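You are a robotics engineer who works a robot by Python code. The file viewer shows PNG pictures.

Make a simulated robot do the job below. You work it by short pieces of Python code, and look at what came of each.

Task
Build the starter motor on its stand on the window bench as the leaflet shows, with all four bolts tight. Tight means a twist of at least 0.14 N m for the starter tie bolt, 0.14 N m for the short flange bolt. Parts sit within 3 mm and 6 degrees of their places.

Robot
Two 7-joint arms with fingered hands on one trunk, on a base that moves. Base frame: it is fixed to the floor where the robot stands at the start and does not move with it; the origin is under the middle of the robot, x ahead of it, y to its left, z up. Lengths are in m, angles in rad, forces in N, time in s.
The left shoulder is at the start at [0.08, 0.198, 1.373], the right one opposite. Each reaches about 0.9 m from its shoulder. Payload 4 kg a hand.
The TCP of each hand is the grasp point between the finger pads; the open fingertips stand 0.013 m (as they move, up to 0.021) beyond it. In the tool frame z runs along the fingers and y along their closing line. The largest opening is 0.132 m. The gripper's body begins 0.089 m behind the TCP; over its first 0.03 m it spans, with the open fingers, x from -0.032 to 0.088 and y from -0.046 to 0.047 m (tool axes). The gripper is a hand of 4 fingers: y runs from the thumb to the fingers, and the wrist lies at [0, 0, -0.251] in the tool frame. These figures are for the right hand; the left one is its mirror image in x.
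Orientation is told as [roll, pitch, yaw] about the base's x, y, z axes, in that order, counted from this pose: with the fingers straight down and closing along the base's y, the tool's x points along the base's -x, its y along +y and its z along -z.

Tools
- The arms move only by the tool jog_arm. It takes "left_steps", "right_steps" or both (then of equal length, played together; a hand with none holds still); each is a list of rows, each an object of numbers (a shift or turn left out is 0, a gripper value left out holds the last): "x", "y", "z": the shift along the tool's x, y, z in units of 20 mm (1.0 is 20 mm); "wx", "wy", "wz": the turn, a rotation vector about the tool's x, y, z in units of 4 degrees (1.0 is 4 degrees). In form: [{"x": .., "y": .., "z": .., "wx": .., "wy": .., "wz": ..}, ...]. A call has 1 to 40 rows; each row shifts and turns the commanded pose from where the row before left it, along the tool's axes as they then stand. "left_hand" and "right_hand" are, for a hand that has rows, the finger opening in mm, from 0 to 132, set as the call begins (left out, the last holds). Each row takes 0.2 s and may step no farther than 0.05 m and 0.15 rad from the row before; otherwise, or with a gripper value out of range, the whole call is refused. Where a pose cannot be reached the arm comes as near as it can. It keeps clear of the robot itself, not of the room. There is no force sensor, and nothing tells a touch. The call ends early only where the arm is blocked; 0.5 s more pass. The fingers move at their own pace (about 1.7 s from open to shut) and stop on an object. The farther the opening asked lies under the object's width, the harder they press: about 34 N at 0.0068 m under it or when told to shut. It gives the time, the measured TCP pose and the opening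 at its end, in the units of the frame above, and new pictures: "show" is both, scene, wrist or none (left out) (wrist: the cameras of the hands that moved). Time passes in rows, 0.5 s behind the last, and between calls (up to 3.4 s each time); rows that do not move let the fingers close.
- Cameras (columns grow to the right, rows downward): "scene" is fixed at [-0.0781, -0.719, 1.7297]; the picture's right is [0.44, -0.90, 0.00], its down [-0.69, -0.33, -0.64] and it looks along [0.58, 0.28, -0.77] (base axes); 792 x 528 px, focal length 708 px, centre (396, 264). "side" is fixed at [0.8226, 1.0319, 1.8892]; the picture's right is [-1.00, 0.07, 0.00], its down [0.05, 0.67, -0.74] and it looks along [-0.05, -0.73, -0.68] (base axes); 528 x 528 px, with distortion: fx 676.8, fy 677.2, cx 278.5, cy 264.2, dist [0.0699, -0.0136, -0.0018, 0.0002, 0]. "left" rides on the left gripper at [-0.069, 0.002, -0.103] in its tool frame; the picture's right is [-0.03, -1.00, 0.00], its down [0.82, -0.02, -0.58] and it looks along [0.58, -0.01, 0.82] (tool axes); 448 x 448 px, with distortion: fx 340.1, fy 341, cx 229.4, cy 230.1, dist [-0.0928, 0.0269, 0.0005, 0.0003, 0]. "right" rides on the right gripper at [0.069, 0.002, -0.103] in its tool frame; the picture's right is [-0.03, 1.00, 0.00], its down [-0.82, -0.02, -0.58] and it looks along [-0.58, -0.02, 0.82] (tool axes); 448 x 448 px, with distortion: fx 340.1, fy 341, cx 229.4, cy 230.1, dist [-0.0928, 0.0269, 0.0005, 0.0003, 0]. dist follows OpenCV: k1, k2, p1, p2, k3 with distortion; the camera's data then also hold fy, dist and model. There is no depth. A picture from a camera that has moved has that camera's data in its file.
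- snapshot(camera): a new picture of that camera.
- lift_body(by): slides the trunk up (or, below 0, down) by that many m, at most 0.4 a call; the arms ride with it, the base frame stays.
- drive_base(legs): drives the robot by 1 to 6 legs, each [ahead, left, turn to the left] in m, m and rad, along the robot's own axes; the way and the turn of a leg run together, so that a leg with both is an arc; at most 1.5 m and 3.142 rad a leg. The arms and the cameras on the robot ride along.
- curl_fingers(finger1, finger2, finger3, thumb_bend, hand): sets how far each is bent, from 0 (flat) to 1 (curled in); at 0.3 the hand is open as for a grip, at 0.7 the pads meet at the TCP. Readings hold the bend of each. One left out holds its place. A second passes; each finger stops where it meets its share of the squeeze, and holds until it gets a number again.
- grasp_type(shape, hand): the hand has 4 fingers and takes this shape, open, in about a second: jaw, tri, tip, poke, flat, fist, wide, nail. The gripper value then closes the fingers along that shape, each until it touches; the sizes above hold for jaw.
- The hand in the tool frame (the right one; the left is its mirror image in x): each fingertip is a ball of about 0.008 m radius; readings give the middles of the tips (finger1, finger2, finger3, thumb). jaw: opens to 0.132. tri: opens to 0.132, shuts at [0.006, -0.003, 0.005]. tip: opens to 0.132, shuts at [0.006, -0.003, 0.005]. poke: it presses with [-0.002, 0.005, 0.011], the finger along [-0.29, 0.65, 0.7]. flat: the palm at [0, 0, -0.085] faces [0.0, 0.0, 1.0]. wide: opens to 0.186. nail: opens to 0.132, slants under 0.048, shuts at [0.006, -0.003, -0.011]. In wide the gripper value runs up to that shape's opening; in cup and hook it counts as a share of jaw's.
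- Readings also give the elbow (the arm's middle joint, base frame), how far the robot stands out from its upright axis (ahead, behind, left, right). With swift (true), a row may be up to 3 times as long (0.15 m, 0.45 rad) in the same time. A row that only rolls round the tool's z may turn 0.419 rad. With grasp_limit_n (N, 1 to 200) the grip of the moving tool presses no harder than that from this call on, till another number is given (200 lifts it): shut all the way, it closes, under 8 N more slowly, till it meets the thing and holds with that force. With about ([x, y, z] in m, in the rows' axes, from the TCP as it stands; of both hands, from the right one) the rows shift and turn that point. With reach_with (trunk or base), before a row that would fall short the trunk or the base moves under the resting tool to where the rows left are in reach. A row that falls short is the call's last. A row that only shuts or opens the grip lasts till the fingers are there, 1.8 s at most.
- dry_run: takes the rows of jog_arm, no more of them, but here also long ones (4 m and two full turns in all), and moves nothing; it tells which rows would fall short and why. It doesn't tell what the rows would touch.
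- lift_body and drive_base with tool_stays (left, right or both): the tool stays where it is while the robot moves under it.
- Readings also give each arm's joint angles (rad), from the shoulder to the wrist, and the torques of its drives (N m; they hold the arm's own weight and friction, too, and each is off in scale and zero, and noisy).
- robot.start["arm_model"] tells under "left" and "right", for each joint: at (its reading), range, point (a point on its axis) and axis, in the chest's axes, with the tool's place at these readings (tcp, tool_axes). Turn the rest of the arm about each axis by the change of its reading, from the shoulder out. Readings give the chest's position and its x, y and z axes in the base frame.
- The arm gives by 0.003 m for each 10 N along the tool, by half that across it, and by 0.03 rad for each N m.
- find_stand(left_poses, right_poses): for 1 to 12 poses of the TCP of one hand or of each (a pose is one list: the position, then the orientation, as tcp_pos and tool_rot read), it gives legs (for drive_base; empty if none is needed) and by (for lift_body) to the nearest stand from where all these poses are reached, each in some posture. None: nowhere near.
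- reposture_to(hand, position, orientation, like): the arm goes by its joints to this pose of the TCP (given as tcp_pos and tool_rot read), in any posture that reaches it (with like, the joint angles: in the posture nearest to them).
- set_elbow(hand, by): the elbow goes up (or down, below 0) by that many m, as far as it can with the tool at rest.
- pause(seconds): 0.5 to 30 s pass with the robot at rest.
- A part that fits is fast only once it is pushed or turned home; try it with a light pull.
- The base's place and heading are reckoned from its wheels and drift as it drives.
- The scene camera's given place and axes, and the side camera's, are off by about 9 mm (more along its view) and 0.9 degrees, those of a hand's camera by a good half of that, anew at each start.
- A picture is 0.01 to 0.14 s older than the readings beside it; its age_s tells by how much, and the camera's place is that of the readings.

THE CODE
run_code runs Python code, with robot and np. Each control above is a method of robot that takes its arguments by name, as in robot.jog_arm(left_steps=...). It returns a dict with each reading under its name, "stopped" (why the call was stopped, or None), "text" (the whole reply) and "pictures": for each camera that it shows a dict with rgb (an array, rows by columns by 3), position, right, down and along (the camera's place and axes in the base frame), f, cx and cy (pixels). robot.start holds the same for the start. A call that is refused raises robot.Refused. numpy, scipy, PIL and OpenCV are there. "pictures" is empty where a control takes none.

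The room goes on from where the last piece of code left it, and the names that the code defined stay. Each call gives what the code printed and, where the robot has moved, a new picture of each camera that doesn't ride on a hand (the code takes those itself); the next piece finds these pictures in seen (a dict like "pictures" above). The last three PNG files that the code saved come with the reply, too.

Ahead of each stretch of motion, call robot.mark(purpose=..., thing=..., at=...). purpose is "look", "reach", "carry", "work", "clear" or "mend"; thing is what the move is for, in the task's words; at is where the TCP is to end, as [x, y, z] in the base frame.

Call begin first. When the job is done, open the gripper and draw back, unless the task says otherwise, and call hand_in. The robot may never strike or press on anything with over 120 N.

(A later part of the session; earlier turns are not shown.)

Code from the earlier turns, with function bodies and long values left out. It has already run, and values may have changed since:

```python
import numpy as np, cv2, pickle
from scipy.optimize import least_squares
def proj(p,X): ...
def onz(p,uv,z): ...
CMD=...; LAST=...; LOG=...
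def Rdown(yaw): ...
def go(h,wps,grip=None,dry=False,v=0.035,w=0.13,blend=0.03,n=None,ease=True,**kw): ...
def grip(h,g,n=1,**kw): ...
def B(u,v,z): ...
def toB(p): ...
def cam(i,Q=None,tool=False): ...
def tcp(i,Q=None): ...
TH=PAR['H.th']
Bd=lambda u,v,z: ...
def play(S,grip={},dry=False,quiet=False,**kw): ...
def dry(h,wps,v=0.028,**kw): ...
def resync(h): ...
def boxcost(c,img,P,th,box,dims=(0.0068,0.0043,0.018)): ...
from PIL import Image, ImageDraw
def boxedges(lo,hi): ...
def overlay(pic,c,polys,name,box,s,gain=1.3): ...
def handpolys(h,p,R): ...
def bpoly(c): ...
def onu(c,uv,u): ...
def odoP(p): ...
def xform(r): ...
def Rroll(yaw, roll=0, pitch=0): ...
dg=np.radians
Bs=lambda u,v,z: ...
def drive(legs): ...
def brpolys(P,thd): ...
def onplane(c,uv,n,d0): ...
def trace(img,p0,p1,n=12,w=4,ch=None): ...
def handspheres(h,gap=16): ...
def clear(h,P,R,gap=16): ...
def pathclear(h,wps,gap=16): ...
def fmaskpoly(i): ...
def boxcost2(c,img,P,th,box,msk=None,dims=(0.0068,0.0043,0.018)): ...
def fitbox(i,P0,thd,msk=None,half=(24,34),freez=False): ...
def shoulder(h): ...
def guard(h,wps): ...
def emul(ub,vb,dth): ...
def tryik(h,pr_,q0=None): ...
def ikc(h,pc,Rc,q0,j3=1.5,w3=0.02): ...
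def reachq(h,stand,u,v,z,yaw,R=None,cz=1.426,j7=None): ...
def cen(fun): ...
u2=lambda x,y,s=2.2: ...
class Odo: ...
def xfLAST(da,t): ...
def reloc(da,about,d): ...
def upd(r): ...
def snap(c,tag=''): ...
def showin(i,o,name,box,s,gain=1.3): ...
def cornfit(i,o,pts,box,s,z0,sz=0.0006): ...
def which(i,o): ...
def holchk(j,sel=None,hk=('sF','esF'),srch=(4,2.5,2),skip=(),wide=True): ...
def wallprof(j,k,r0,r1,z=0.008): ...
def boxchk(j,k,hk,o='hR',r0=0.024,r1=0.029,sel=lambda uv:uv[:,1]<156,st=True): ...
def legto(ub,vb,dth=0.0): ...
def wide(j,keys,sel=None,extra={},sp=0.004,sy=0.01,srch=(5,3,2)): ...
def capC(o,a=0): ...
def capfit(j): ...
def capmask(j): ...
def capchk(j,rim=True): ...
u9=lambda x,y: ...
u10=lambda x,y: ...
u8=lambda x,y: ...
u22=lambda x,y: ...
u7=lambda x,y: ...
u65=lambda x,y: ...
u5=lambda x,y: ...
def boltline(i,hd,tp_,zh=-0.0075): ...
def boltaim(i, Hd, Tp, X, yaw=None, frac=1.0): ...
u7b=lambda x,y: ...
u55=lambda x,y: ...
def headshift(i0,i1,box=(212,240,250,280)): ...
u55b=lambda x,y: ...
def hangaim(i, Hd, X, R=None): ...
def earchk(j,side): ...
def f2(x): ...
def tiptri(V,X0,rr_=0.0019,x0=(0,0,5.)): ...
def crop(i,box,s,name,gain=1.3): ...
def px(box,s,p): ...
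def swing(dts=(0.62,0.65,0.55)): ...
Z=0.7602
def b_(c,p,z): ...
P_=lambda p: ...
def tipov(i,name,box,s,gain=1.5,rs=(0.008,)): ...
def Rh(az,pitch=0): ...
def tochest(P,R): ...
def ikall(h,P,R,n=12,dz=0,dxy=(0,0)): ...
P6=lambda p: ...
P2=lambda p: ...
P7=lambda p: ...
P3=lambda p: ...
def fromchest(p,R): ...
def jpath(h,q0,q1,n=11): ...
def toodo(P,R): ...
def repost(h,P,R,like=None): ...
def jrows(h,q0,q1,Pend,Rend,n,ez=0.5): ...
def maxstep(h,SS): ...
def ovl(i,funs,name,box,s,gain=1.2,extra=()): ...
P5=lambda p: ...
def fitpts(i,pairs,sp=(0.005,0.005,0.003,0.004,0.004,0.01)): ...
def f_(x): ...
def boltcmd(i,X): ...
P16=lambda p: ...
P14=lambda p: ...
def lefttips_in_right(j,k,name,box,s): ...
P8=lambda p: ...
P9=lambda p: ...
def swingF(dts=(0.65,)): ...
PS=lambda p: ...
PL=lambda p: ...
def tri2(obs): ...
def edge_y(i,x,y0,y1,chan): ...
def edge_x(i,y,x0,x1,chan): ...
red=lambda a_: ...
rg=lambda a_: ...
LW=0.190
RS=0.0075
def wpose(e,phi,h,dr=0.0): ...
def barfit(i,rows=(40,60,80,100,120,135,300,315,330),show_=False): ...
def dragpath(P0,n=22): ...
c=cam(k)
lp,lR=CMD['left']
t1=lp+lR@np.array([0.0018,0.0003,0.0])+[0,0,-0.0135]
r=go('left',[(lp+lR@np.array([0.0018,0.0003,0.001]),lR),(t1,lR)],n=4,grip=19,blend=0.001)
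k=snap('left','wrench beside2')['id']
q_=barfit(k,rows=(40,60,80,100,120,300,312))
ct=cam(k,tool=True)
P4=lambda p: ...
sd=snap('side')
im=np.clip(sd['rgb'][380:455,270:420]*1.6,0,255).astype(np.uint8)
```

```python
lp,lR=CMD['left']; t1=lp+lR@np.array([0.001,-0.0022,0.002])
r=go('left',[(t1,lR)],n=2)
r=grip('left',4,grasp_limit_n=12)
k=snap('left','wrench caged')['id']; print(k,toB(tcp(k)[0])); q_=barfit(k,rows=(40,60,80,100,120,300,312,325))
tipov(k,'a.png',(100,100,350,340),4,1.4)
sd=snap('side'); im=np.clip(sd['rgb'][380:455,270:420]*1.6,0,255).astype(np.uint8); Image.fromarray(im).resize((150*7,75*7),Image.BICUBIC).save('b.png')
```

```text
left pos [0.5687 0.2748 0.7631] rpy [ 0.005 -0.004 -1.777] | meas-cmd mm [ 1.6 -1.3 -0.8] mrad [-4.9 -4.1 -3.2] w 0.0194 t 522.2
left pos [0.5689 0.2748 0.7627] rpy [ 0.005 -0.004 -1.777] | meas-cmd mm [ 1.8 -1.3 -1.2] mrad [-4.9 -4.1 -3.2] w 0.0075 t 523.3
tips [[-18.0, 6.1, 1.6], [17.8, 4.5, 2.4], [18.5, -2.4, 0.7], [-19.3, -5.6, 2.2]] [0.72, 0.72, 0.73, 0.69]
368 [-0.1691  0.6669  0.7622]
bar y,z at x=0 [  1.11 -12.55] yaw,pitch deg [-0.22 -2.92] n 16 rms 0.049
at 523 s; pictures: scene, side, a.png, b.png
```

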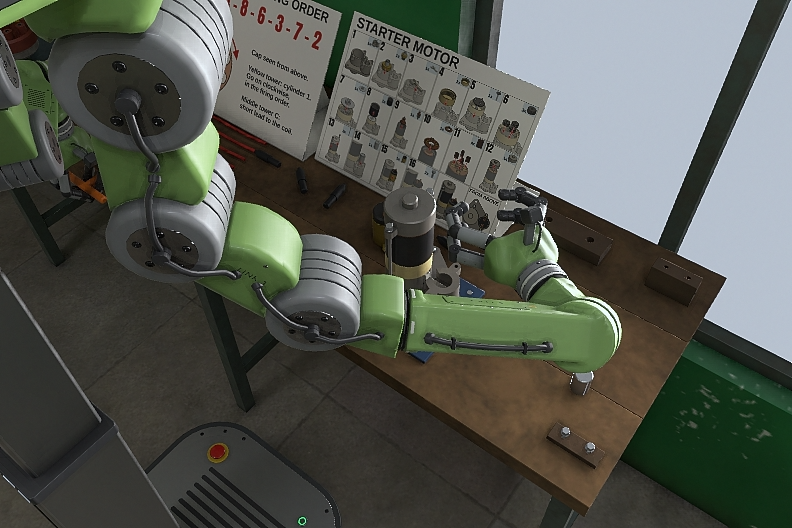

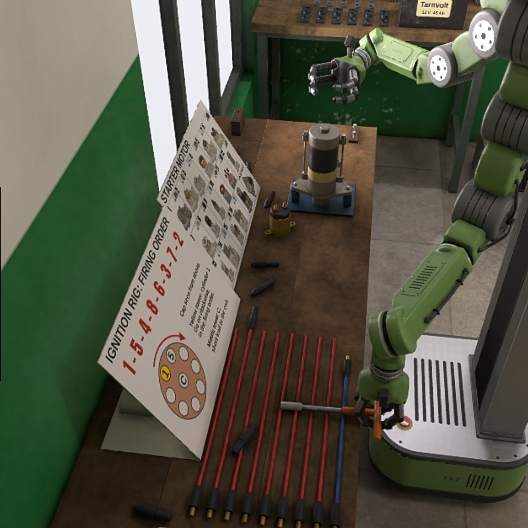

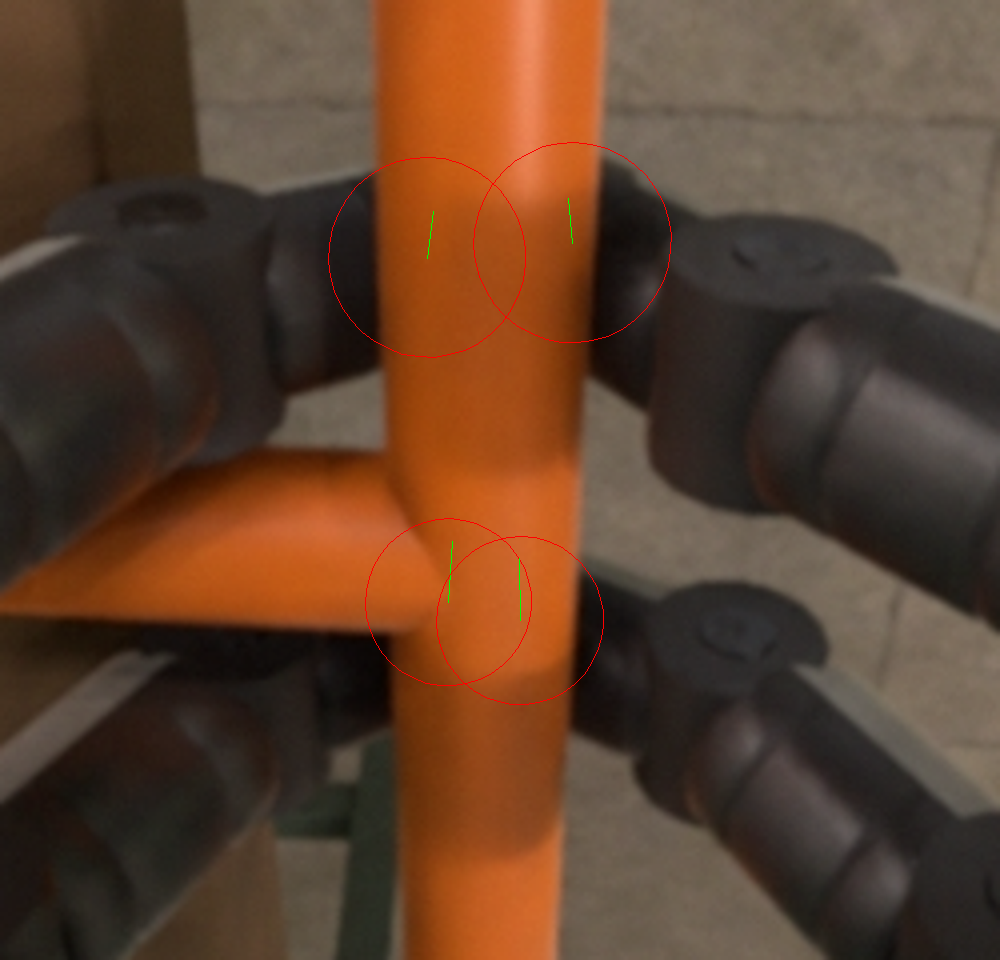

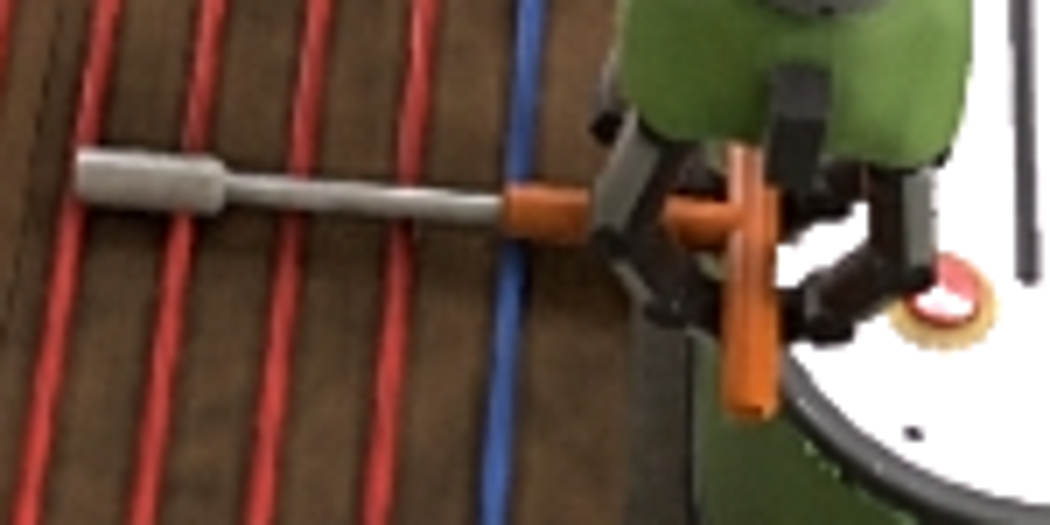

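```python
lp,lR=CMD['left']; tpl,tRl=tcp(k); offL=tpl-lp
bar0=toB(tpl+tRl@np.array([0,q_[0],q_[1]])/1000); e0=np.degrees(np.arcsin((bar0[2]-Z-RS)/LW)); uO=bar0[0]+LW*np.cos(dg(e0))-RS*np.sin(dg(e0)); print(bar0,e0,uO)
def arcP(e,up=0):
    e_=dg(e); return B(uO-LW*np.cos(e_)+RS*np.sin(e_),bar0[1],Z+LW*np.sin(e_)+RS*np.cos(e_)+up+q_[1]/1000)-offL+Bd(-q_[0],0,0)
es=[e0+2,e0+6,14,21,29,37,45,53,61,69,76,82,86,89,90]
SS=[(arcP(e),lR) for e in es]+[(arcP(90,u_),lR) for u_ in (0.002,0.007,0.013,0.018,0.02)]
robot.mark(purpose='carry',thing='socket wrench',at=[float(x) for x in SS[-1][0]])
print(maxstep('left',SS))
r=play({'left':SS})
k=snap('left','wrench hanging')['id']; print(k,toB(tcp(k)[0]),np.round(np.array(r['left_fingertips'])*1000,1).tolist(),r['left_joint angles']); q_=barfit(k,rows=(20,30,40,50,60,300,312,325,340))
crop(k,(0,0,448,448),2,'a.png',1.3)
j=snap('right','wrench hanging')['id']; crop(j,(20,30,160,190),6,'b.png',1.1)
```

```text
[-0.168   0.6669  0.7747] 2.123965805522056 0.021583091698513766
[np.float64(0.026528103571970586), 0]
left pos [0.7619 0.236  0.959 ] rpy [ 0.005 -0.004 -1.777] | meas-cmd mm [ 1.9 -0.5 -0.3] mrad [-4.9 -4.1 -3.2] w 0.0045 t 527.7
370 [0.0286 0.6678 0.9589] [[-17.2, 10.9, 5.5], [17.7, 9.6, 6.2], [17.9, -9.9, 4.2], [-18.9, -9.7, 5.2]] [0.649, 0.211, 0.463, 1.182, 2.274, 2.351, 1.616]
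bar y,z at x=0 [ 0.34 -4.08] yaw,pitch deg [-0.92 -0.29] n 18 rms 0.94
at 528 s; pictures: scene, side, a.png, b.png
```

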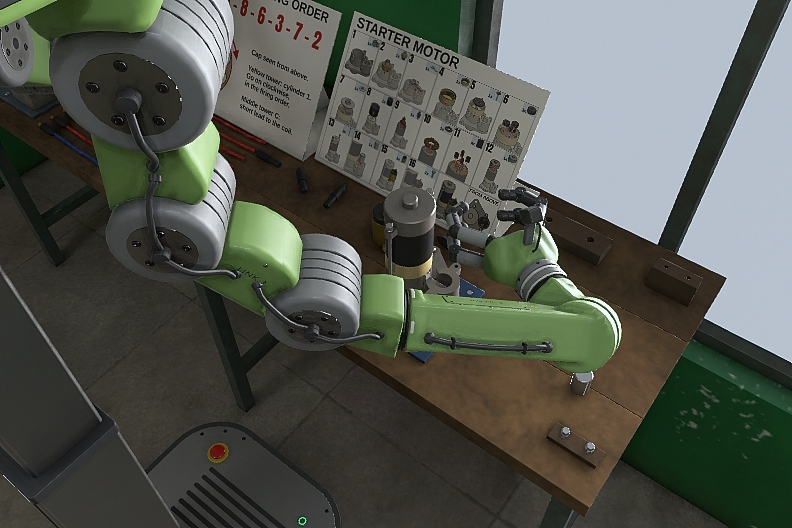

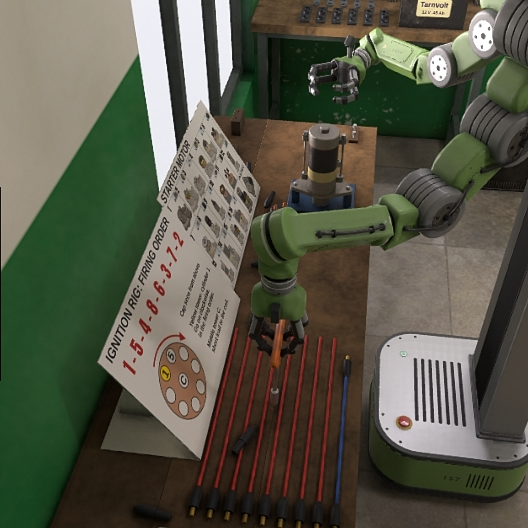

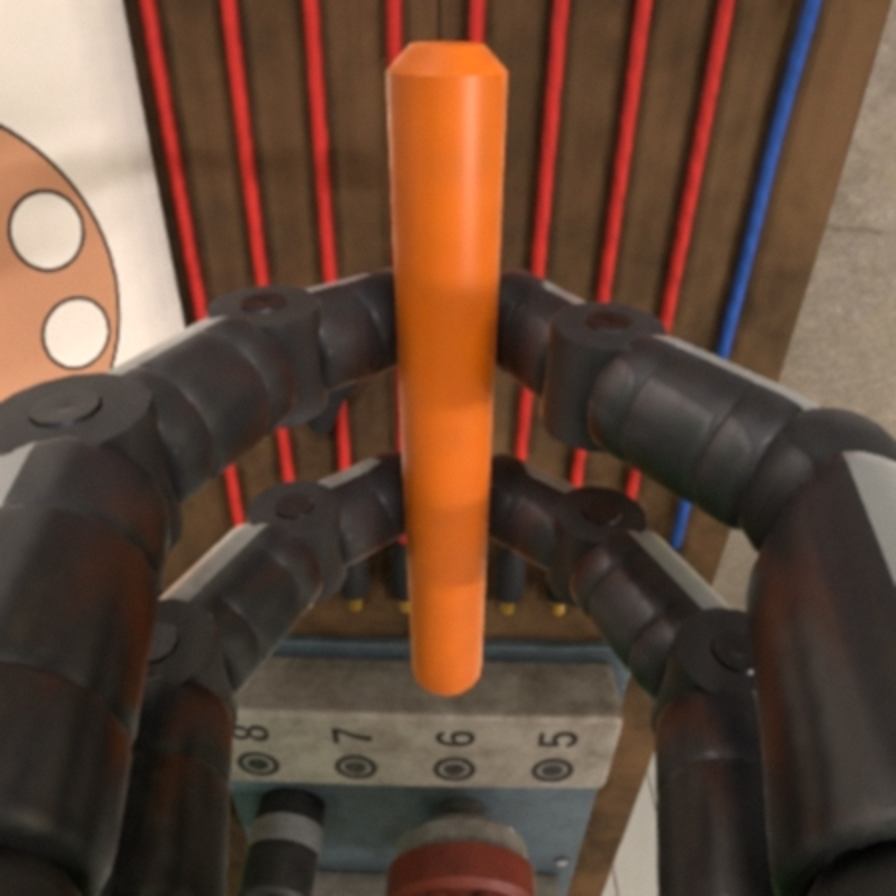

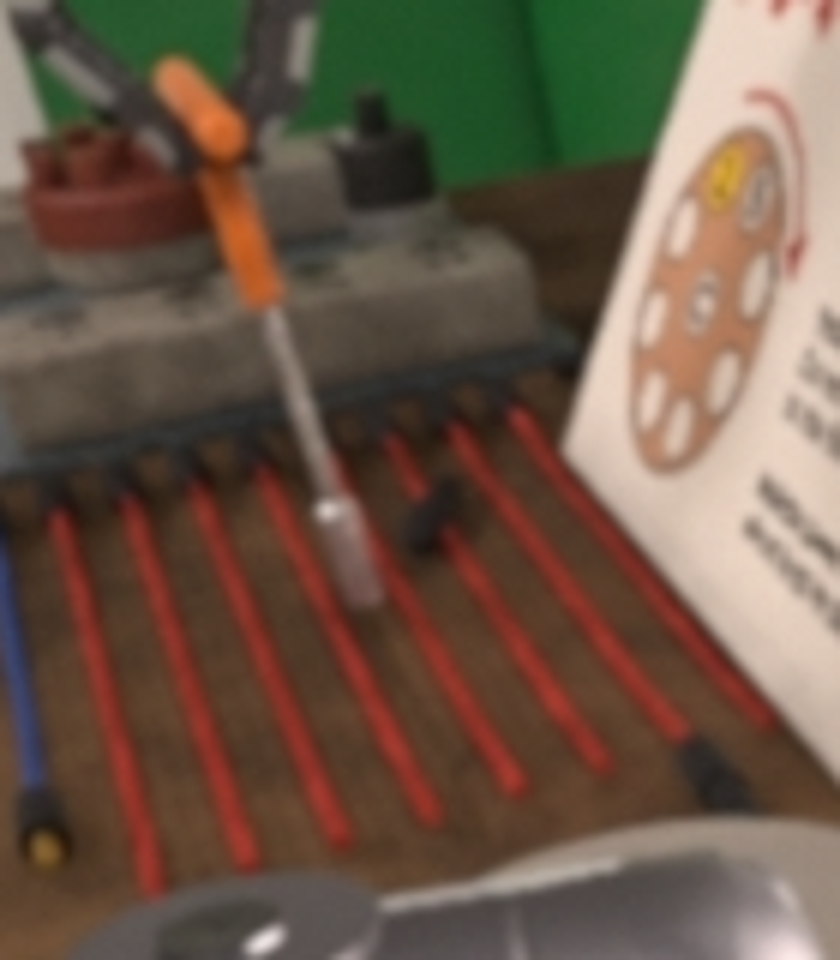

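```python
def hexang(i,pts,z):
    W=np.array([toB(onz(cam(i),p,z))[:2] for p in pts]); c_=W.mean(0); d=W-c_; a_=np.angle(np.exp(6j*np.arctan2(d[:,1],d[:,0])).mean())/6
    print('centre',np.round(c_*1000,1),'R',np.round(np.linalg.norm(d,axis=1).mean()*1000,2),'vertex angle',round(np.degrees(a_),1)); return c_,np.degrees(a_)
cF,aF=hexang(353,[px((160,185),7,p) for p in [(438,368),(520,420),(513,497),(422,533),(337,487),(345,405)]],0.9845)
cN,aN=hexang(305,[px((180,180),8,p) for p in [(402,512),(490,572),(468,652),(372,678),(283,622),(300,540)]],0.9845)
lp,lR=CMD['left']
yF=240+aF
wl=[(B(0.075,0.50,1.03),Rdown(TH+dg(262))),(B(0.088,0.30,1.12),Rdown(TH+dg(252))),(B(0.072,0.12,1.188),Rdown(TH+dg(yF+3))),(B(0.047,-0.001,1.194),Rdown(TH+dg(yF)))]
guard('left',wl); r=dry('left',wl,v=0.03)
print(reachq('left',(-0.43,0.18,0),0.048,0,1.17,yF,j7=2)); print(reachq('left',(-0.43,0.18,0),0.048,0,1.17,yF-300,j7=-2))
```

```text
centre [46.7 -3.2] R 5.74 vertex angle -3.5
centre [-45.9  -0.5] R 5.85 vertex angle -11.2
guard (r,dz,margin) [(0.439, -0.402, 0.086), (0.445, -0.312, 0.045), (0.496, -0.244, 0.02), (0.552, -0.238, 0.027)]
32 every row is in reach
r=0.548 dir=-43 q=[-0.76  0.61  1.22  0.03  2.25  2.38  2.42] e=0.000
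r=0.548 dir=-43 q=[-0.76  0.61  1.22  0.03  2.25  2.38 -2.82] e=0.000
at 528 s; pictures: scene, side
```

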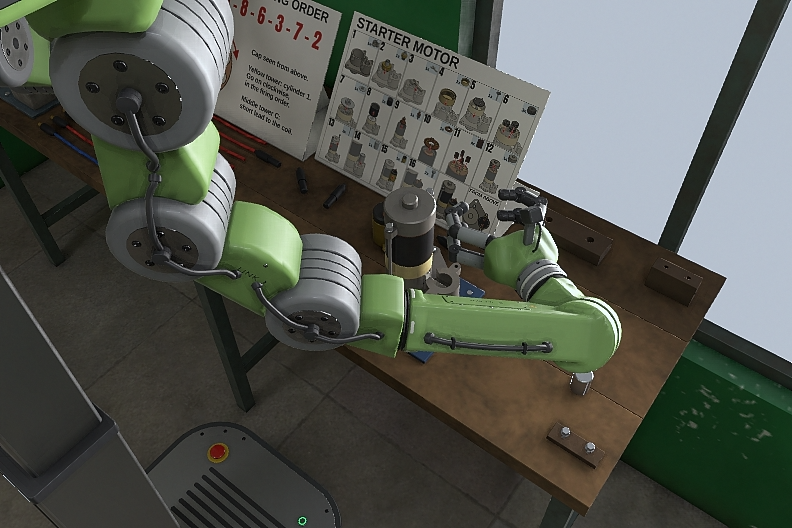

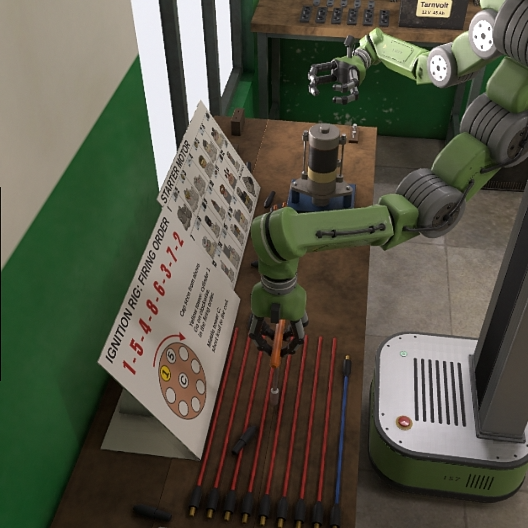

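```python
ids_=[i for i in range(335,355) if LOG[i]['cam']=='right']
av=np.mean([LOG[i]['rgb'].astype(float) for i in ids_],axis=0)
im=np.clip(av[148:170,88:110]*1.8,0,255).astype(np.uint8); Image.fromarray(im).resize((880,880),Image.LANCZOS).save('a.png')
sc=[i for i,p in enumerate(LOG) if p['cam']=='scene' and np.abs(p['rgb'][158:175,212:232].astype(float)-LOG[160]['rgb'][158:175,212:232]).mean()<9]; print(len(sc))
av=np.mean([LOG[i]['rgb'].astype(float) for i in sc],axis=0)
im=np.clip(av[158:175,215:232]*2.2,0,255).astype(np.uint8); Image.fromarray(im).resize((850,850),Image.LANCZOS).save('b.png')
```

```text
5
at 528 s; pictures: a.png, b.png
```

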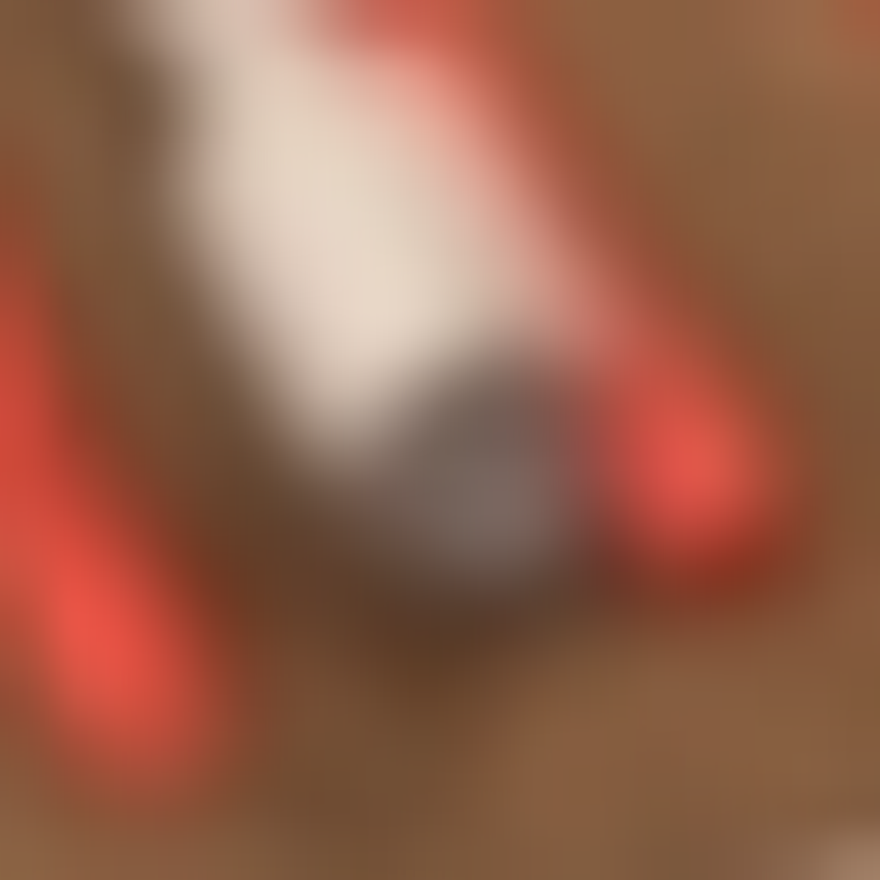

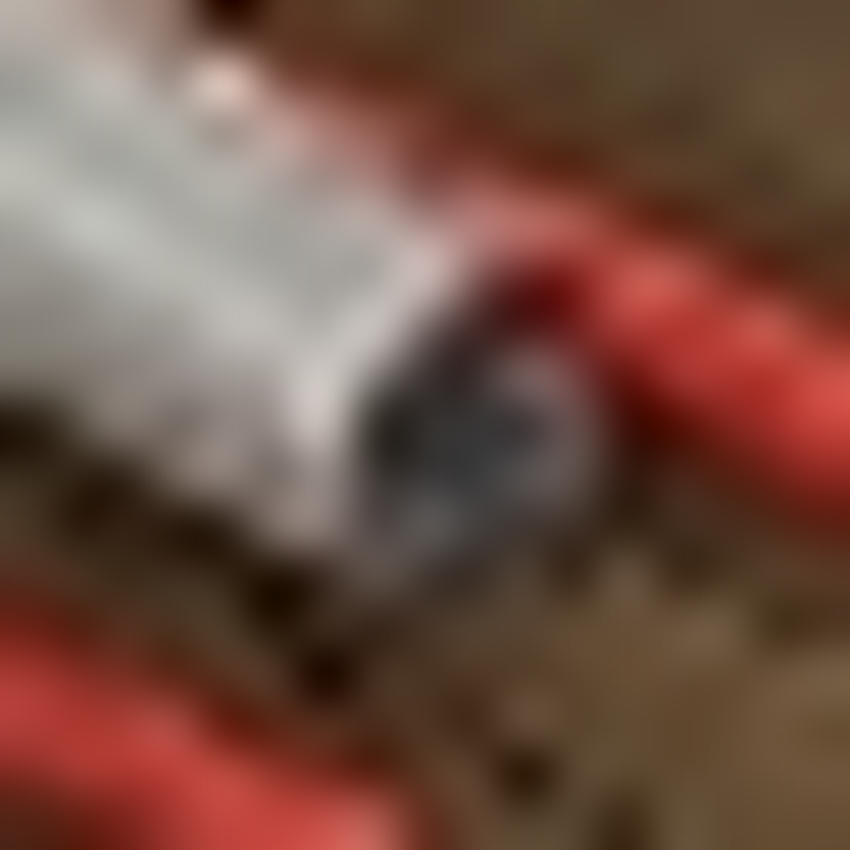

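```python
robot.mark(purpose='carry',thing='socket wrench',at=[float(x) for x in wl[-1][0]])
r=go('left',wl,v=0.03,blend=0.06)
k=snap('left','wr far hover')['id']; j=snap('right','wr far hover')['id']; a=snap('scene')['id']; print(k,j,a,toB(tcp(k)[0]),toB(tcp(j)[0]),r['left_joint angles'],r['chest position']); q_=barfit(k,rows=(50,60,80,100,120,300,312,325))
crop(j,(130,0,270,220),4.5,'a.png',1.0); crop(a,(400,90,470,225),7,'b.png',1.4); crop(k,(0,0,448,448),2,'c.png',1.2)
```

```text
left pos [ 0.6479 -0.4243  1.1972] rpy [ 0.005  0.001 -2.357] | meas-cmd mm [ 1.2 -2.1  3.2] mrad [-2.8 -4.2  2.1] w 0.0034 t 534.6
372 373 374 [ 0.0499 -0.0019  1.1969] [ 0.0147 -0.1106  1.038 ] [-0.766, 0.609, 1.089, 0.311, 2.016, 2.67, 2.203] [np.float64(0.2181298537287822), np.float64(-0.14623698120028092), np.float64(1.4339999999999997)]
bar y,z at x=0 [-0.86  9.2 ] yaw,pitch deg [ -0.04 -16.07] n 16 rms 0.921
at 535 s; pictures: scene, side, a.png, b.png, c.png
```

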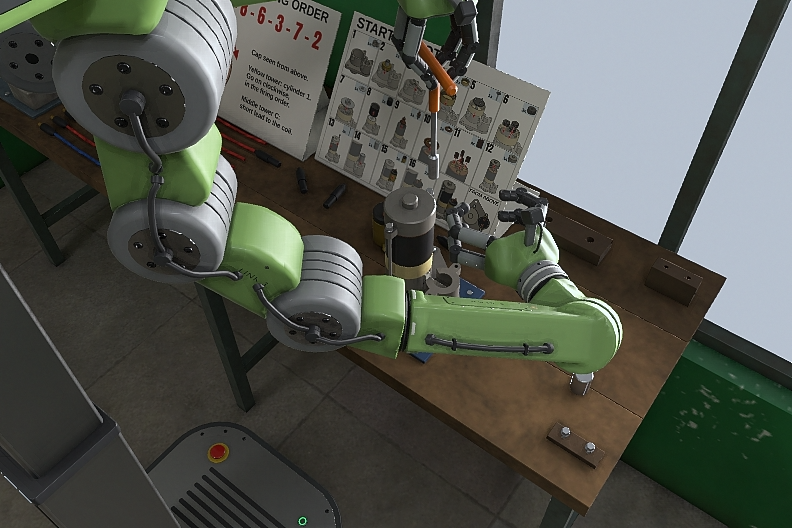

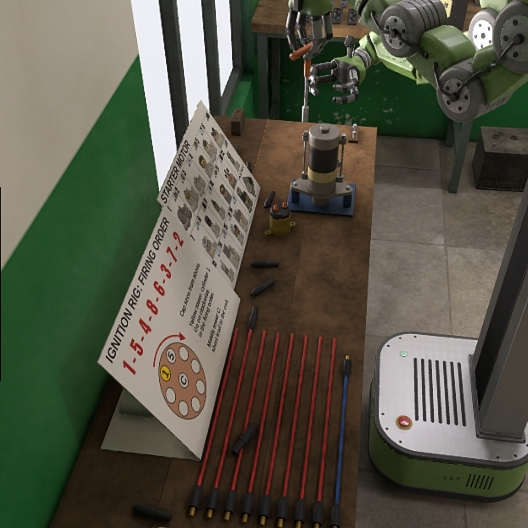

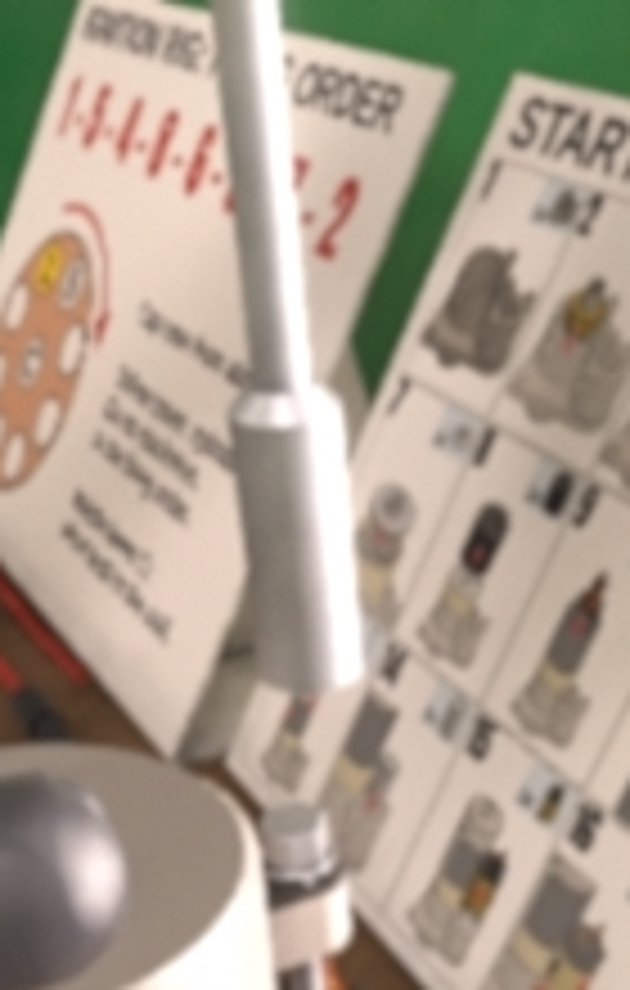

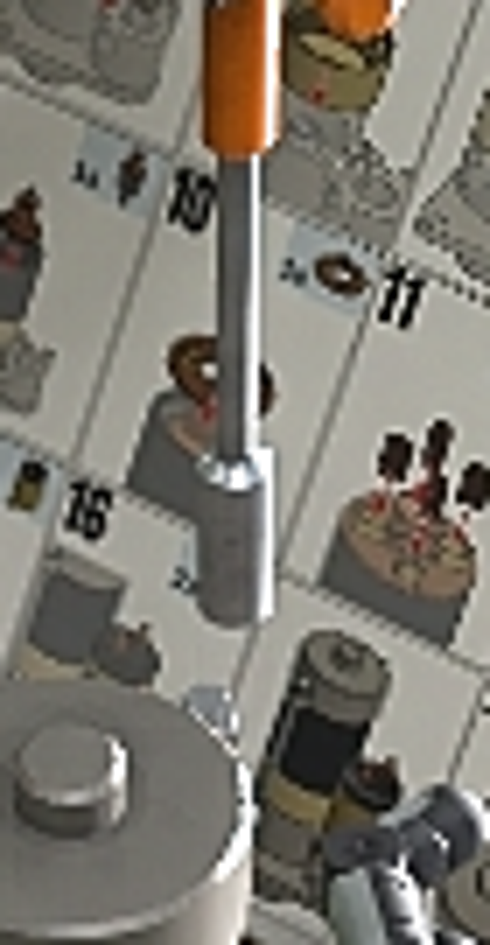

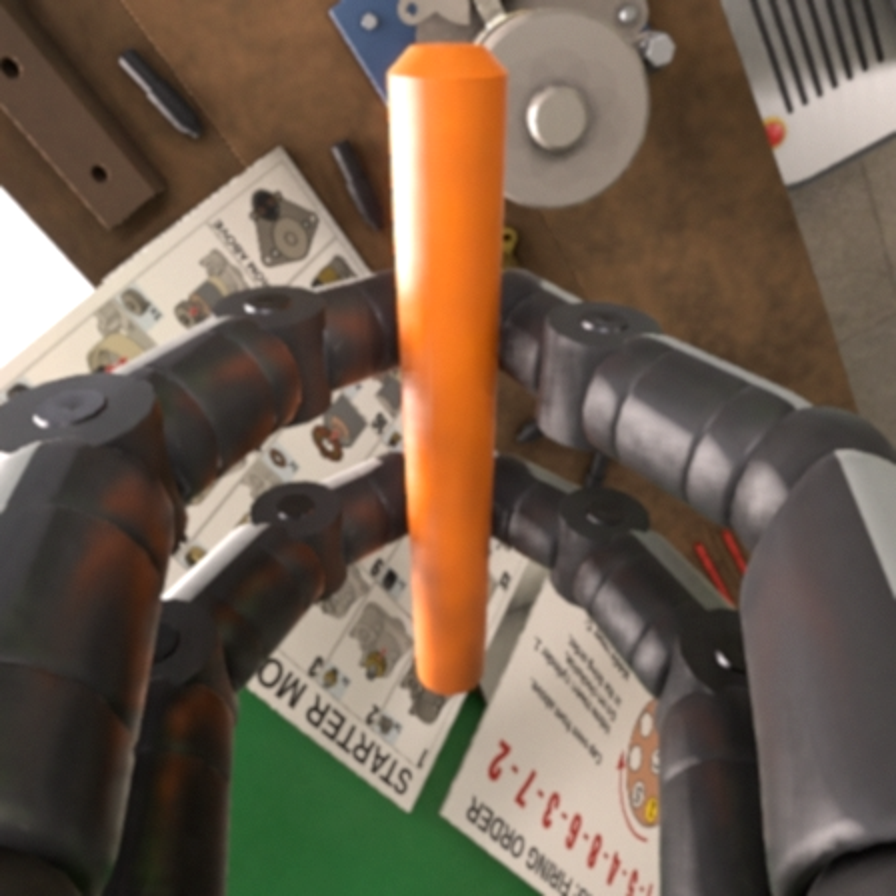

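```python
sd=snap('side'); d_=sd['id']
crop(j,(175,130,225,205),12,'a.png',1.0); crop(a,(420,160,448,202),22,'b.png',1.4); crop(d_,(290,40,325,150),9,'c.png',1.4)
```

```text
at 535 s; pictures: a.png, b.png, c.png
```

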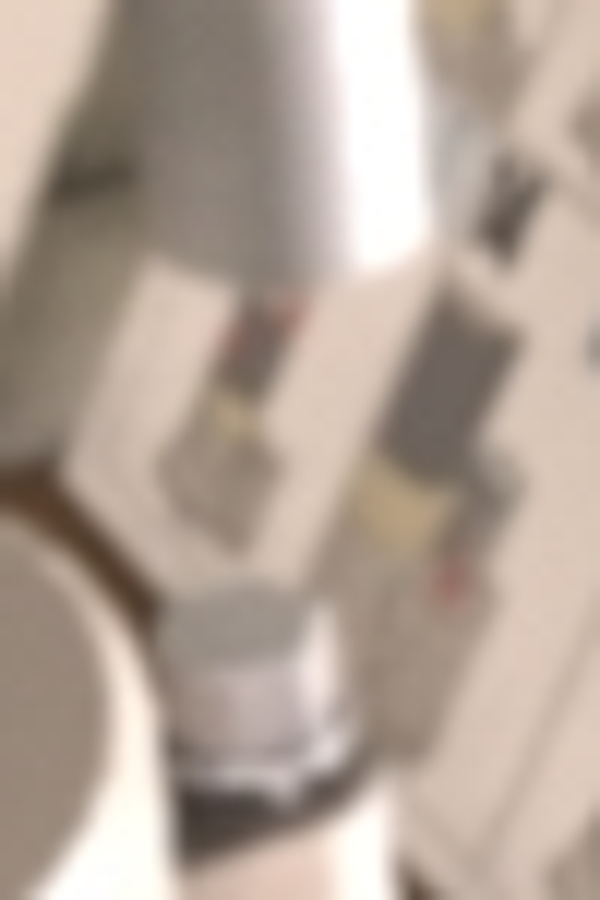

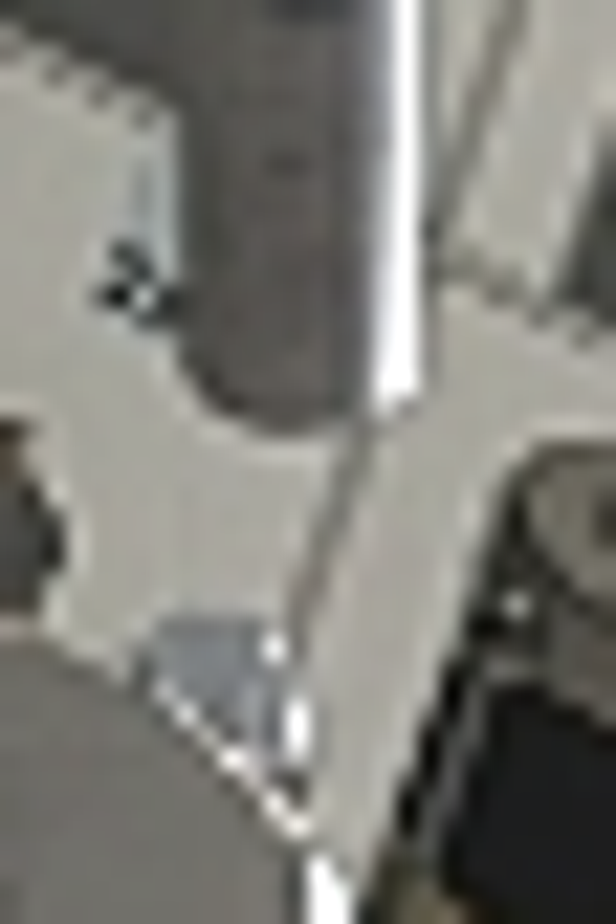

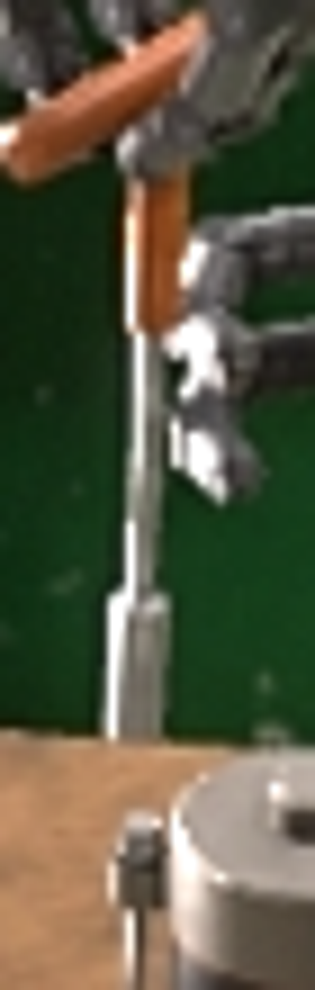

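```python
HF=B(0.0478,-0.001,0.9845)
def wfit(obs,H0,k=None,x0=(0,0,25,0,0)):
    # obs: (cam, head px, [(dist up the wrench, px, use_y)]) ; returns socket end relative to the head (mm) and lean (deg)
    def f_(x):
        S_=H0+Bd(*x[:3]); ax_=Bd(np.tan(dg(x[3])),np.tan(dg(x[4])),1); ax_=ax_/np.linalg.norm(ax_); out=[]
        for c_,hp,L_,w_ in obs:
            off=np.array(hp)-np.array(proj(c_,H0)).ravel()
            for s,p,uy in L_:
                e=np.array(proj(c_,S_+s*ax_)).ravel()+off-np.array(p)
                if uy: out+=list(e*w_)
                else:
                    t_=np.array(proj(c_,S_+(s+0.01)*ax_)).ravel()-np.array(proj(c_,S_+s*ax_)).ravel(); t_/=np.linalg.norm(t_); out.append(w_*(e[0]*t_[1]-e[1]*t_[0]))
        return out
    r_=least_squares(f_,list(x0)); J_=r_.jac; sd_=np.sqrt(np.diag(np.linalg.inv(J_.T@J_)))*0.3
    print('socket rel head',np.round(r_.x[:3],2),'lean(u,v) deg',np.round(r_.x[3:],2),'sd',np.round(sd_,2),'res',np.round(r_.fun,2)); return r_.x
try: cd=cam(d_)
except Exception as e: cd=LOG[d_]; print(e)
R12=lambda p:px((175,130),12,p); R45=lambda p:px((130,0),4.5,p); S22=lambda p:px((420,160),22,p); S7=lambda p:px((400,90),7,p); D9=lambda p:px((290,40),9,p)
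x=wfit([(cam(j),R12((245,624)),[(0,R12((290,232)),1),(0.04,R45((288,407)),0),(0.09,R45((246,5)),0)],1),
        (cam(a),S22((213,663)),[(0,S22((301,353)),1),(0.12,S7((243,140)),0)],1),
        (cd,D9((142,828)),[(0,D9((133,735)),0),(0.12,D9((154,330)),0)],0.8)],HF)
tpl,tRl=tcp(k); print('bar rel head by reading',(toB(tpl+tRl@[0,0,-0.004])-toB(HF))*1000,' by fit',x[:2]+190*np.tan(dg(x[3:])),x[2]+190)
print('socket dia',np.linalg.norm(onz(cam(j),R12((143,240)),HF[2]+x[2]/1000)-onz(cam(j),R12((437,240)),HF[2]+x[2]/1000))*1000)
```

```text
socket rel head [ 3.81 -3.43 26.94] lean(u,v) deg [-1.12  0.42] sd [0.36 0.68 0.46 0.28 0.45] res [ 0.35 -0.21  0.39 -0.13 -0.15  0.46 -0.02  0.08  0.06]
bar rel head by reading [  2.0925  -0.9339 216.4132]  by fit [ 0.0962 -2.0253] 216.9377307343231
socket dia 16.63343542705246
at 535 s; pictures: none, as the robot has not moved
```

```python
lp,lR=CMD['left']; t1=lp+Bd(-3.2,3.2,-21)
robot.mark(purpose='reach',thing='starter tie bolt',at=[float(x) for x in t1])
r=go('left',[(lp+Bd(-3.2,3.2,-10),lR),(t1,lR)],n=6,blend=0.006)
def lookF(tag):
    global k,j,a,d_
    k=snap('left',tag)['id']; j=snap('right',tag)['id']; a=snap('scene',tag)['id']; d_=snap('side',tag)['id']
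    crop(j,(175,150,225,205),14,'a.png',1.0); crop(a,(420,170,448,202),24,'b.png',1.4); crop(d_,(294,100,320,145),18,'c.png',1.4)
    print(k,j,a,d_,toB(tcp(k)[0]),toB(CMD['left'][0]))
lookF('wr far low')
```

```text
left pos [ 0.6429 -0.417   1.1759] rpy [ 0.006  0.001 -2.355] | meas-cmd mm [-1.4  1.4  2.9] mrad [-3.5 -4.9  4.1] w 0.0037 t 537.1
376 377 378 379 [0.044  0.0032 1.1756] [0.0438 0.0022 1.173 ]
at 537 s; pictures: scene, side, a.png, b.png, c.png
```

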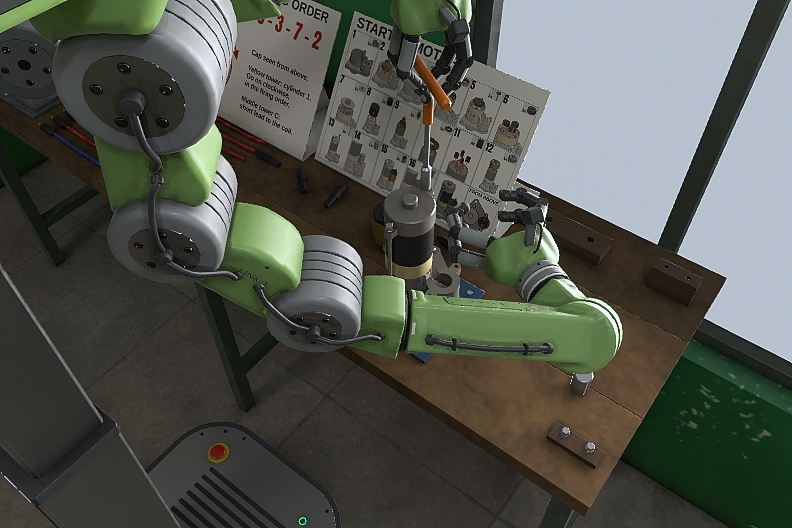

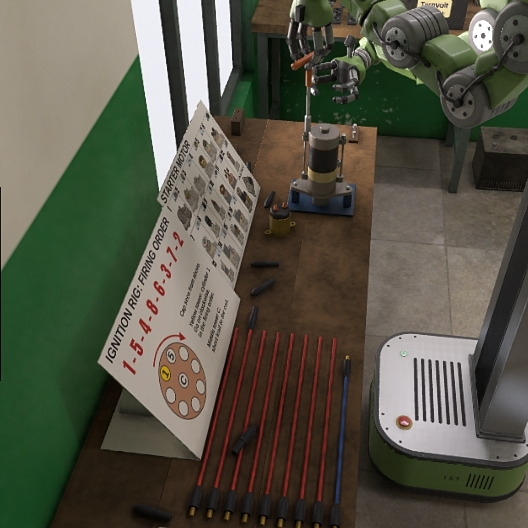

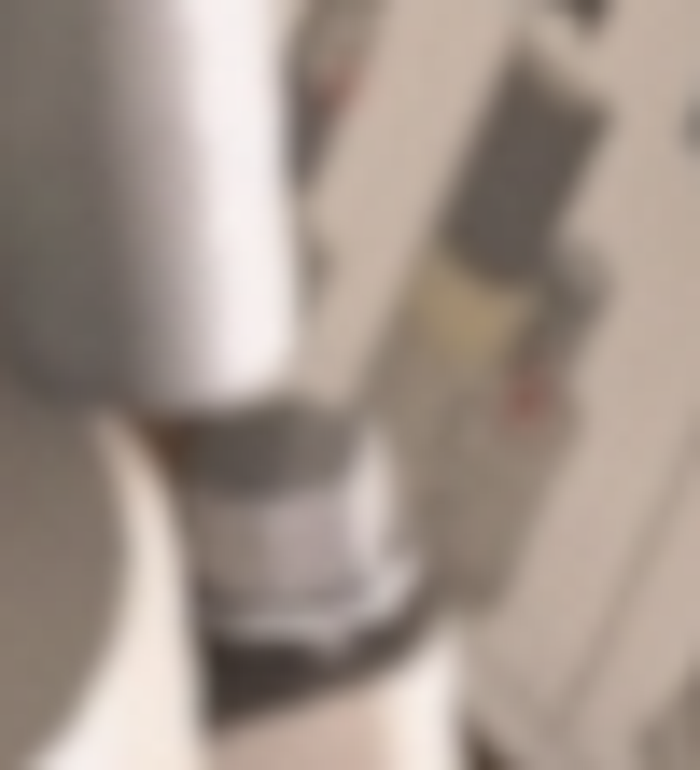

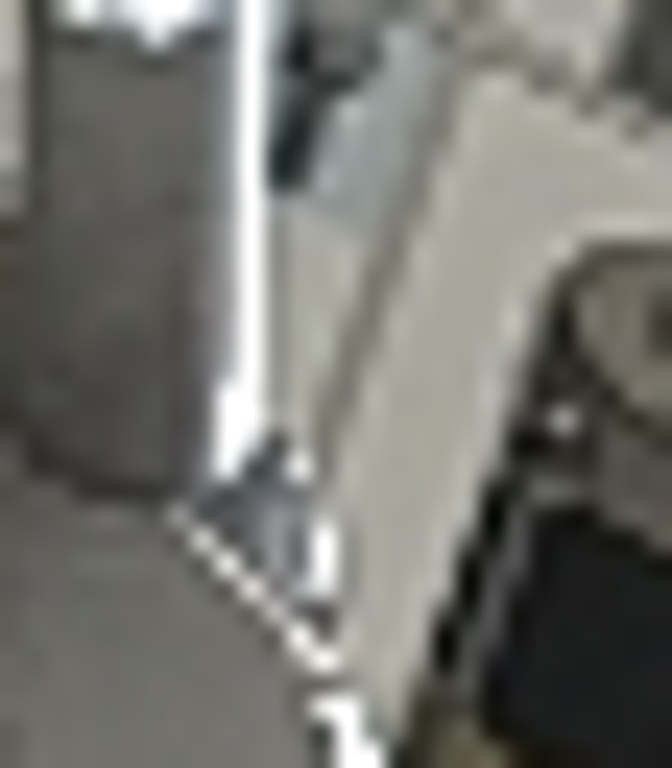

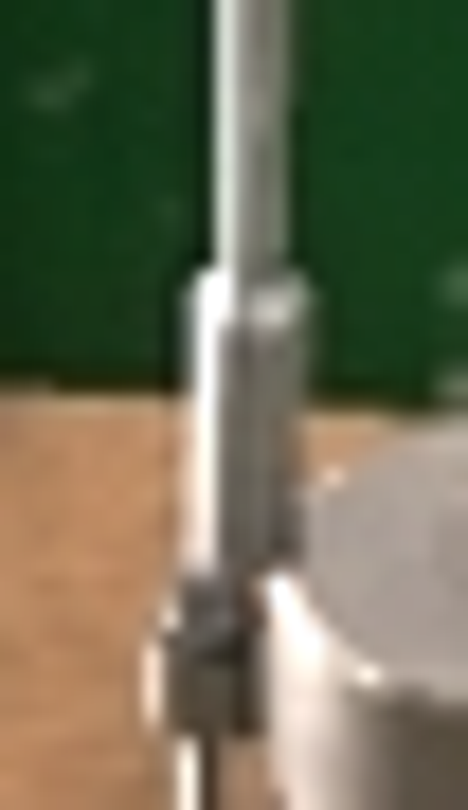

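```python
crop(j,(140,20,240,200),5,'a.png',1.0); crop(a,(405,95,455,205),8,'b.png',1.4)
j2=snap('right')['id']; print(np.abs(LOG[j2]['rgb'][120:180,165:200].astype(float)-LOG[j]['rgb'][120:180,165:200]).mean())
crop(k,(170,0,280,360),2.5,'c.png',1.1); print(LAST['left_fingertips'],LAST['left_joint angles'])
```

```text
14.353492063492064
[[-0.0172, 0.0109, 0.0055], [0.018, 0.0103, 0.0047], [0.0178, -0.0105, 0.0052], [-0.019, -0.0101, 0.0049]] [-0.766, 0.532, 1.091, 0.379, 2.033, 2.651, 2.218]
at 537 s; pictures: a.png, b.png, c.png
```

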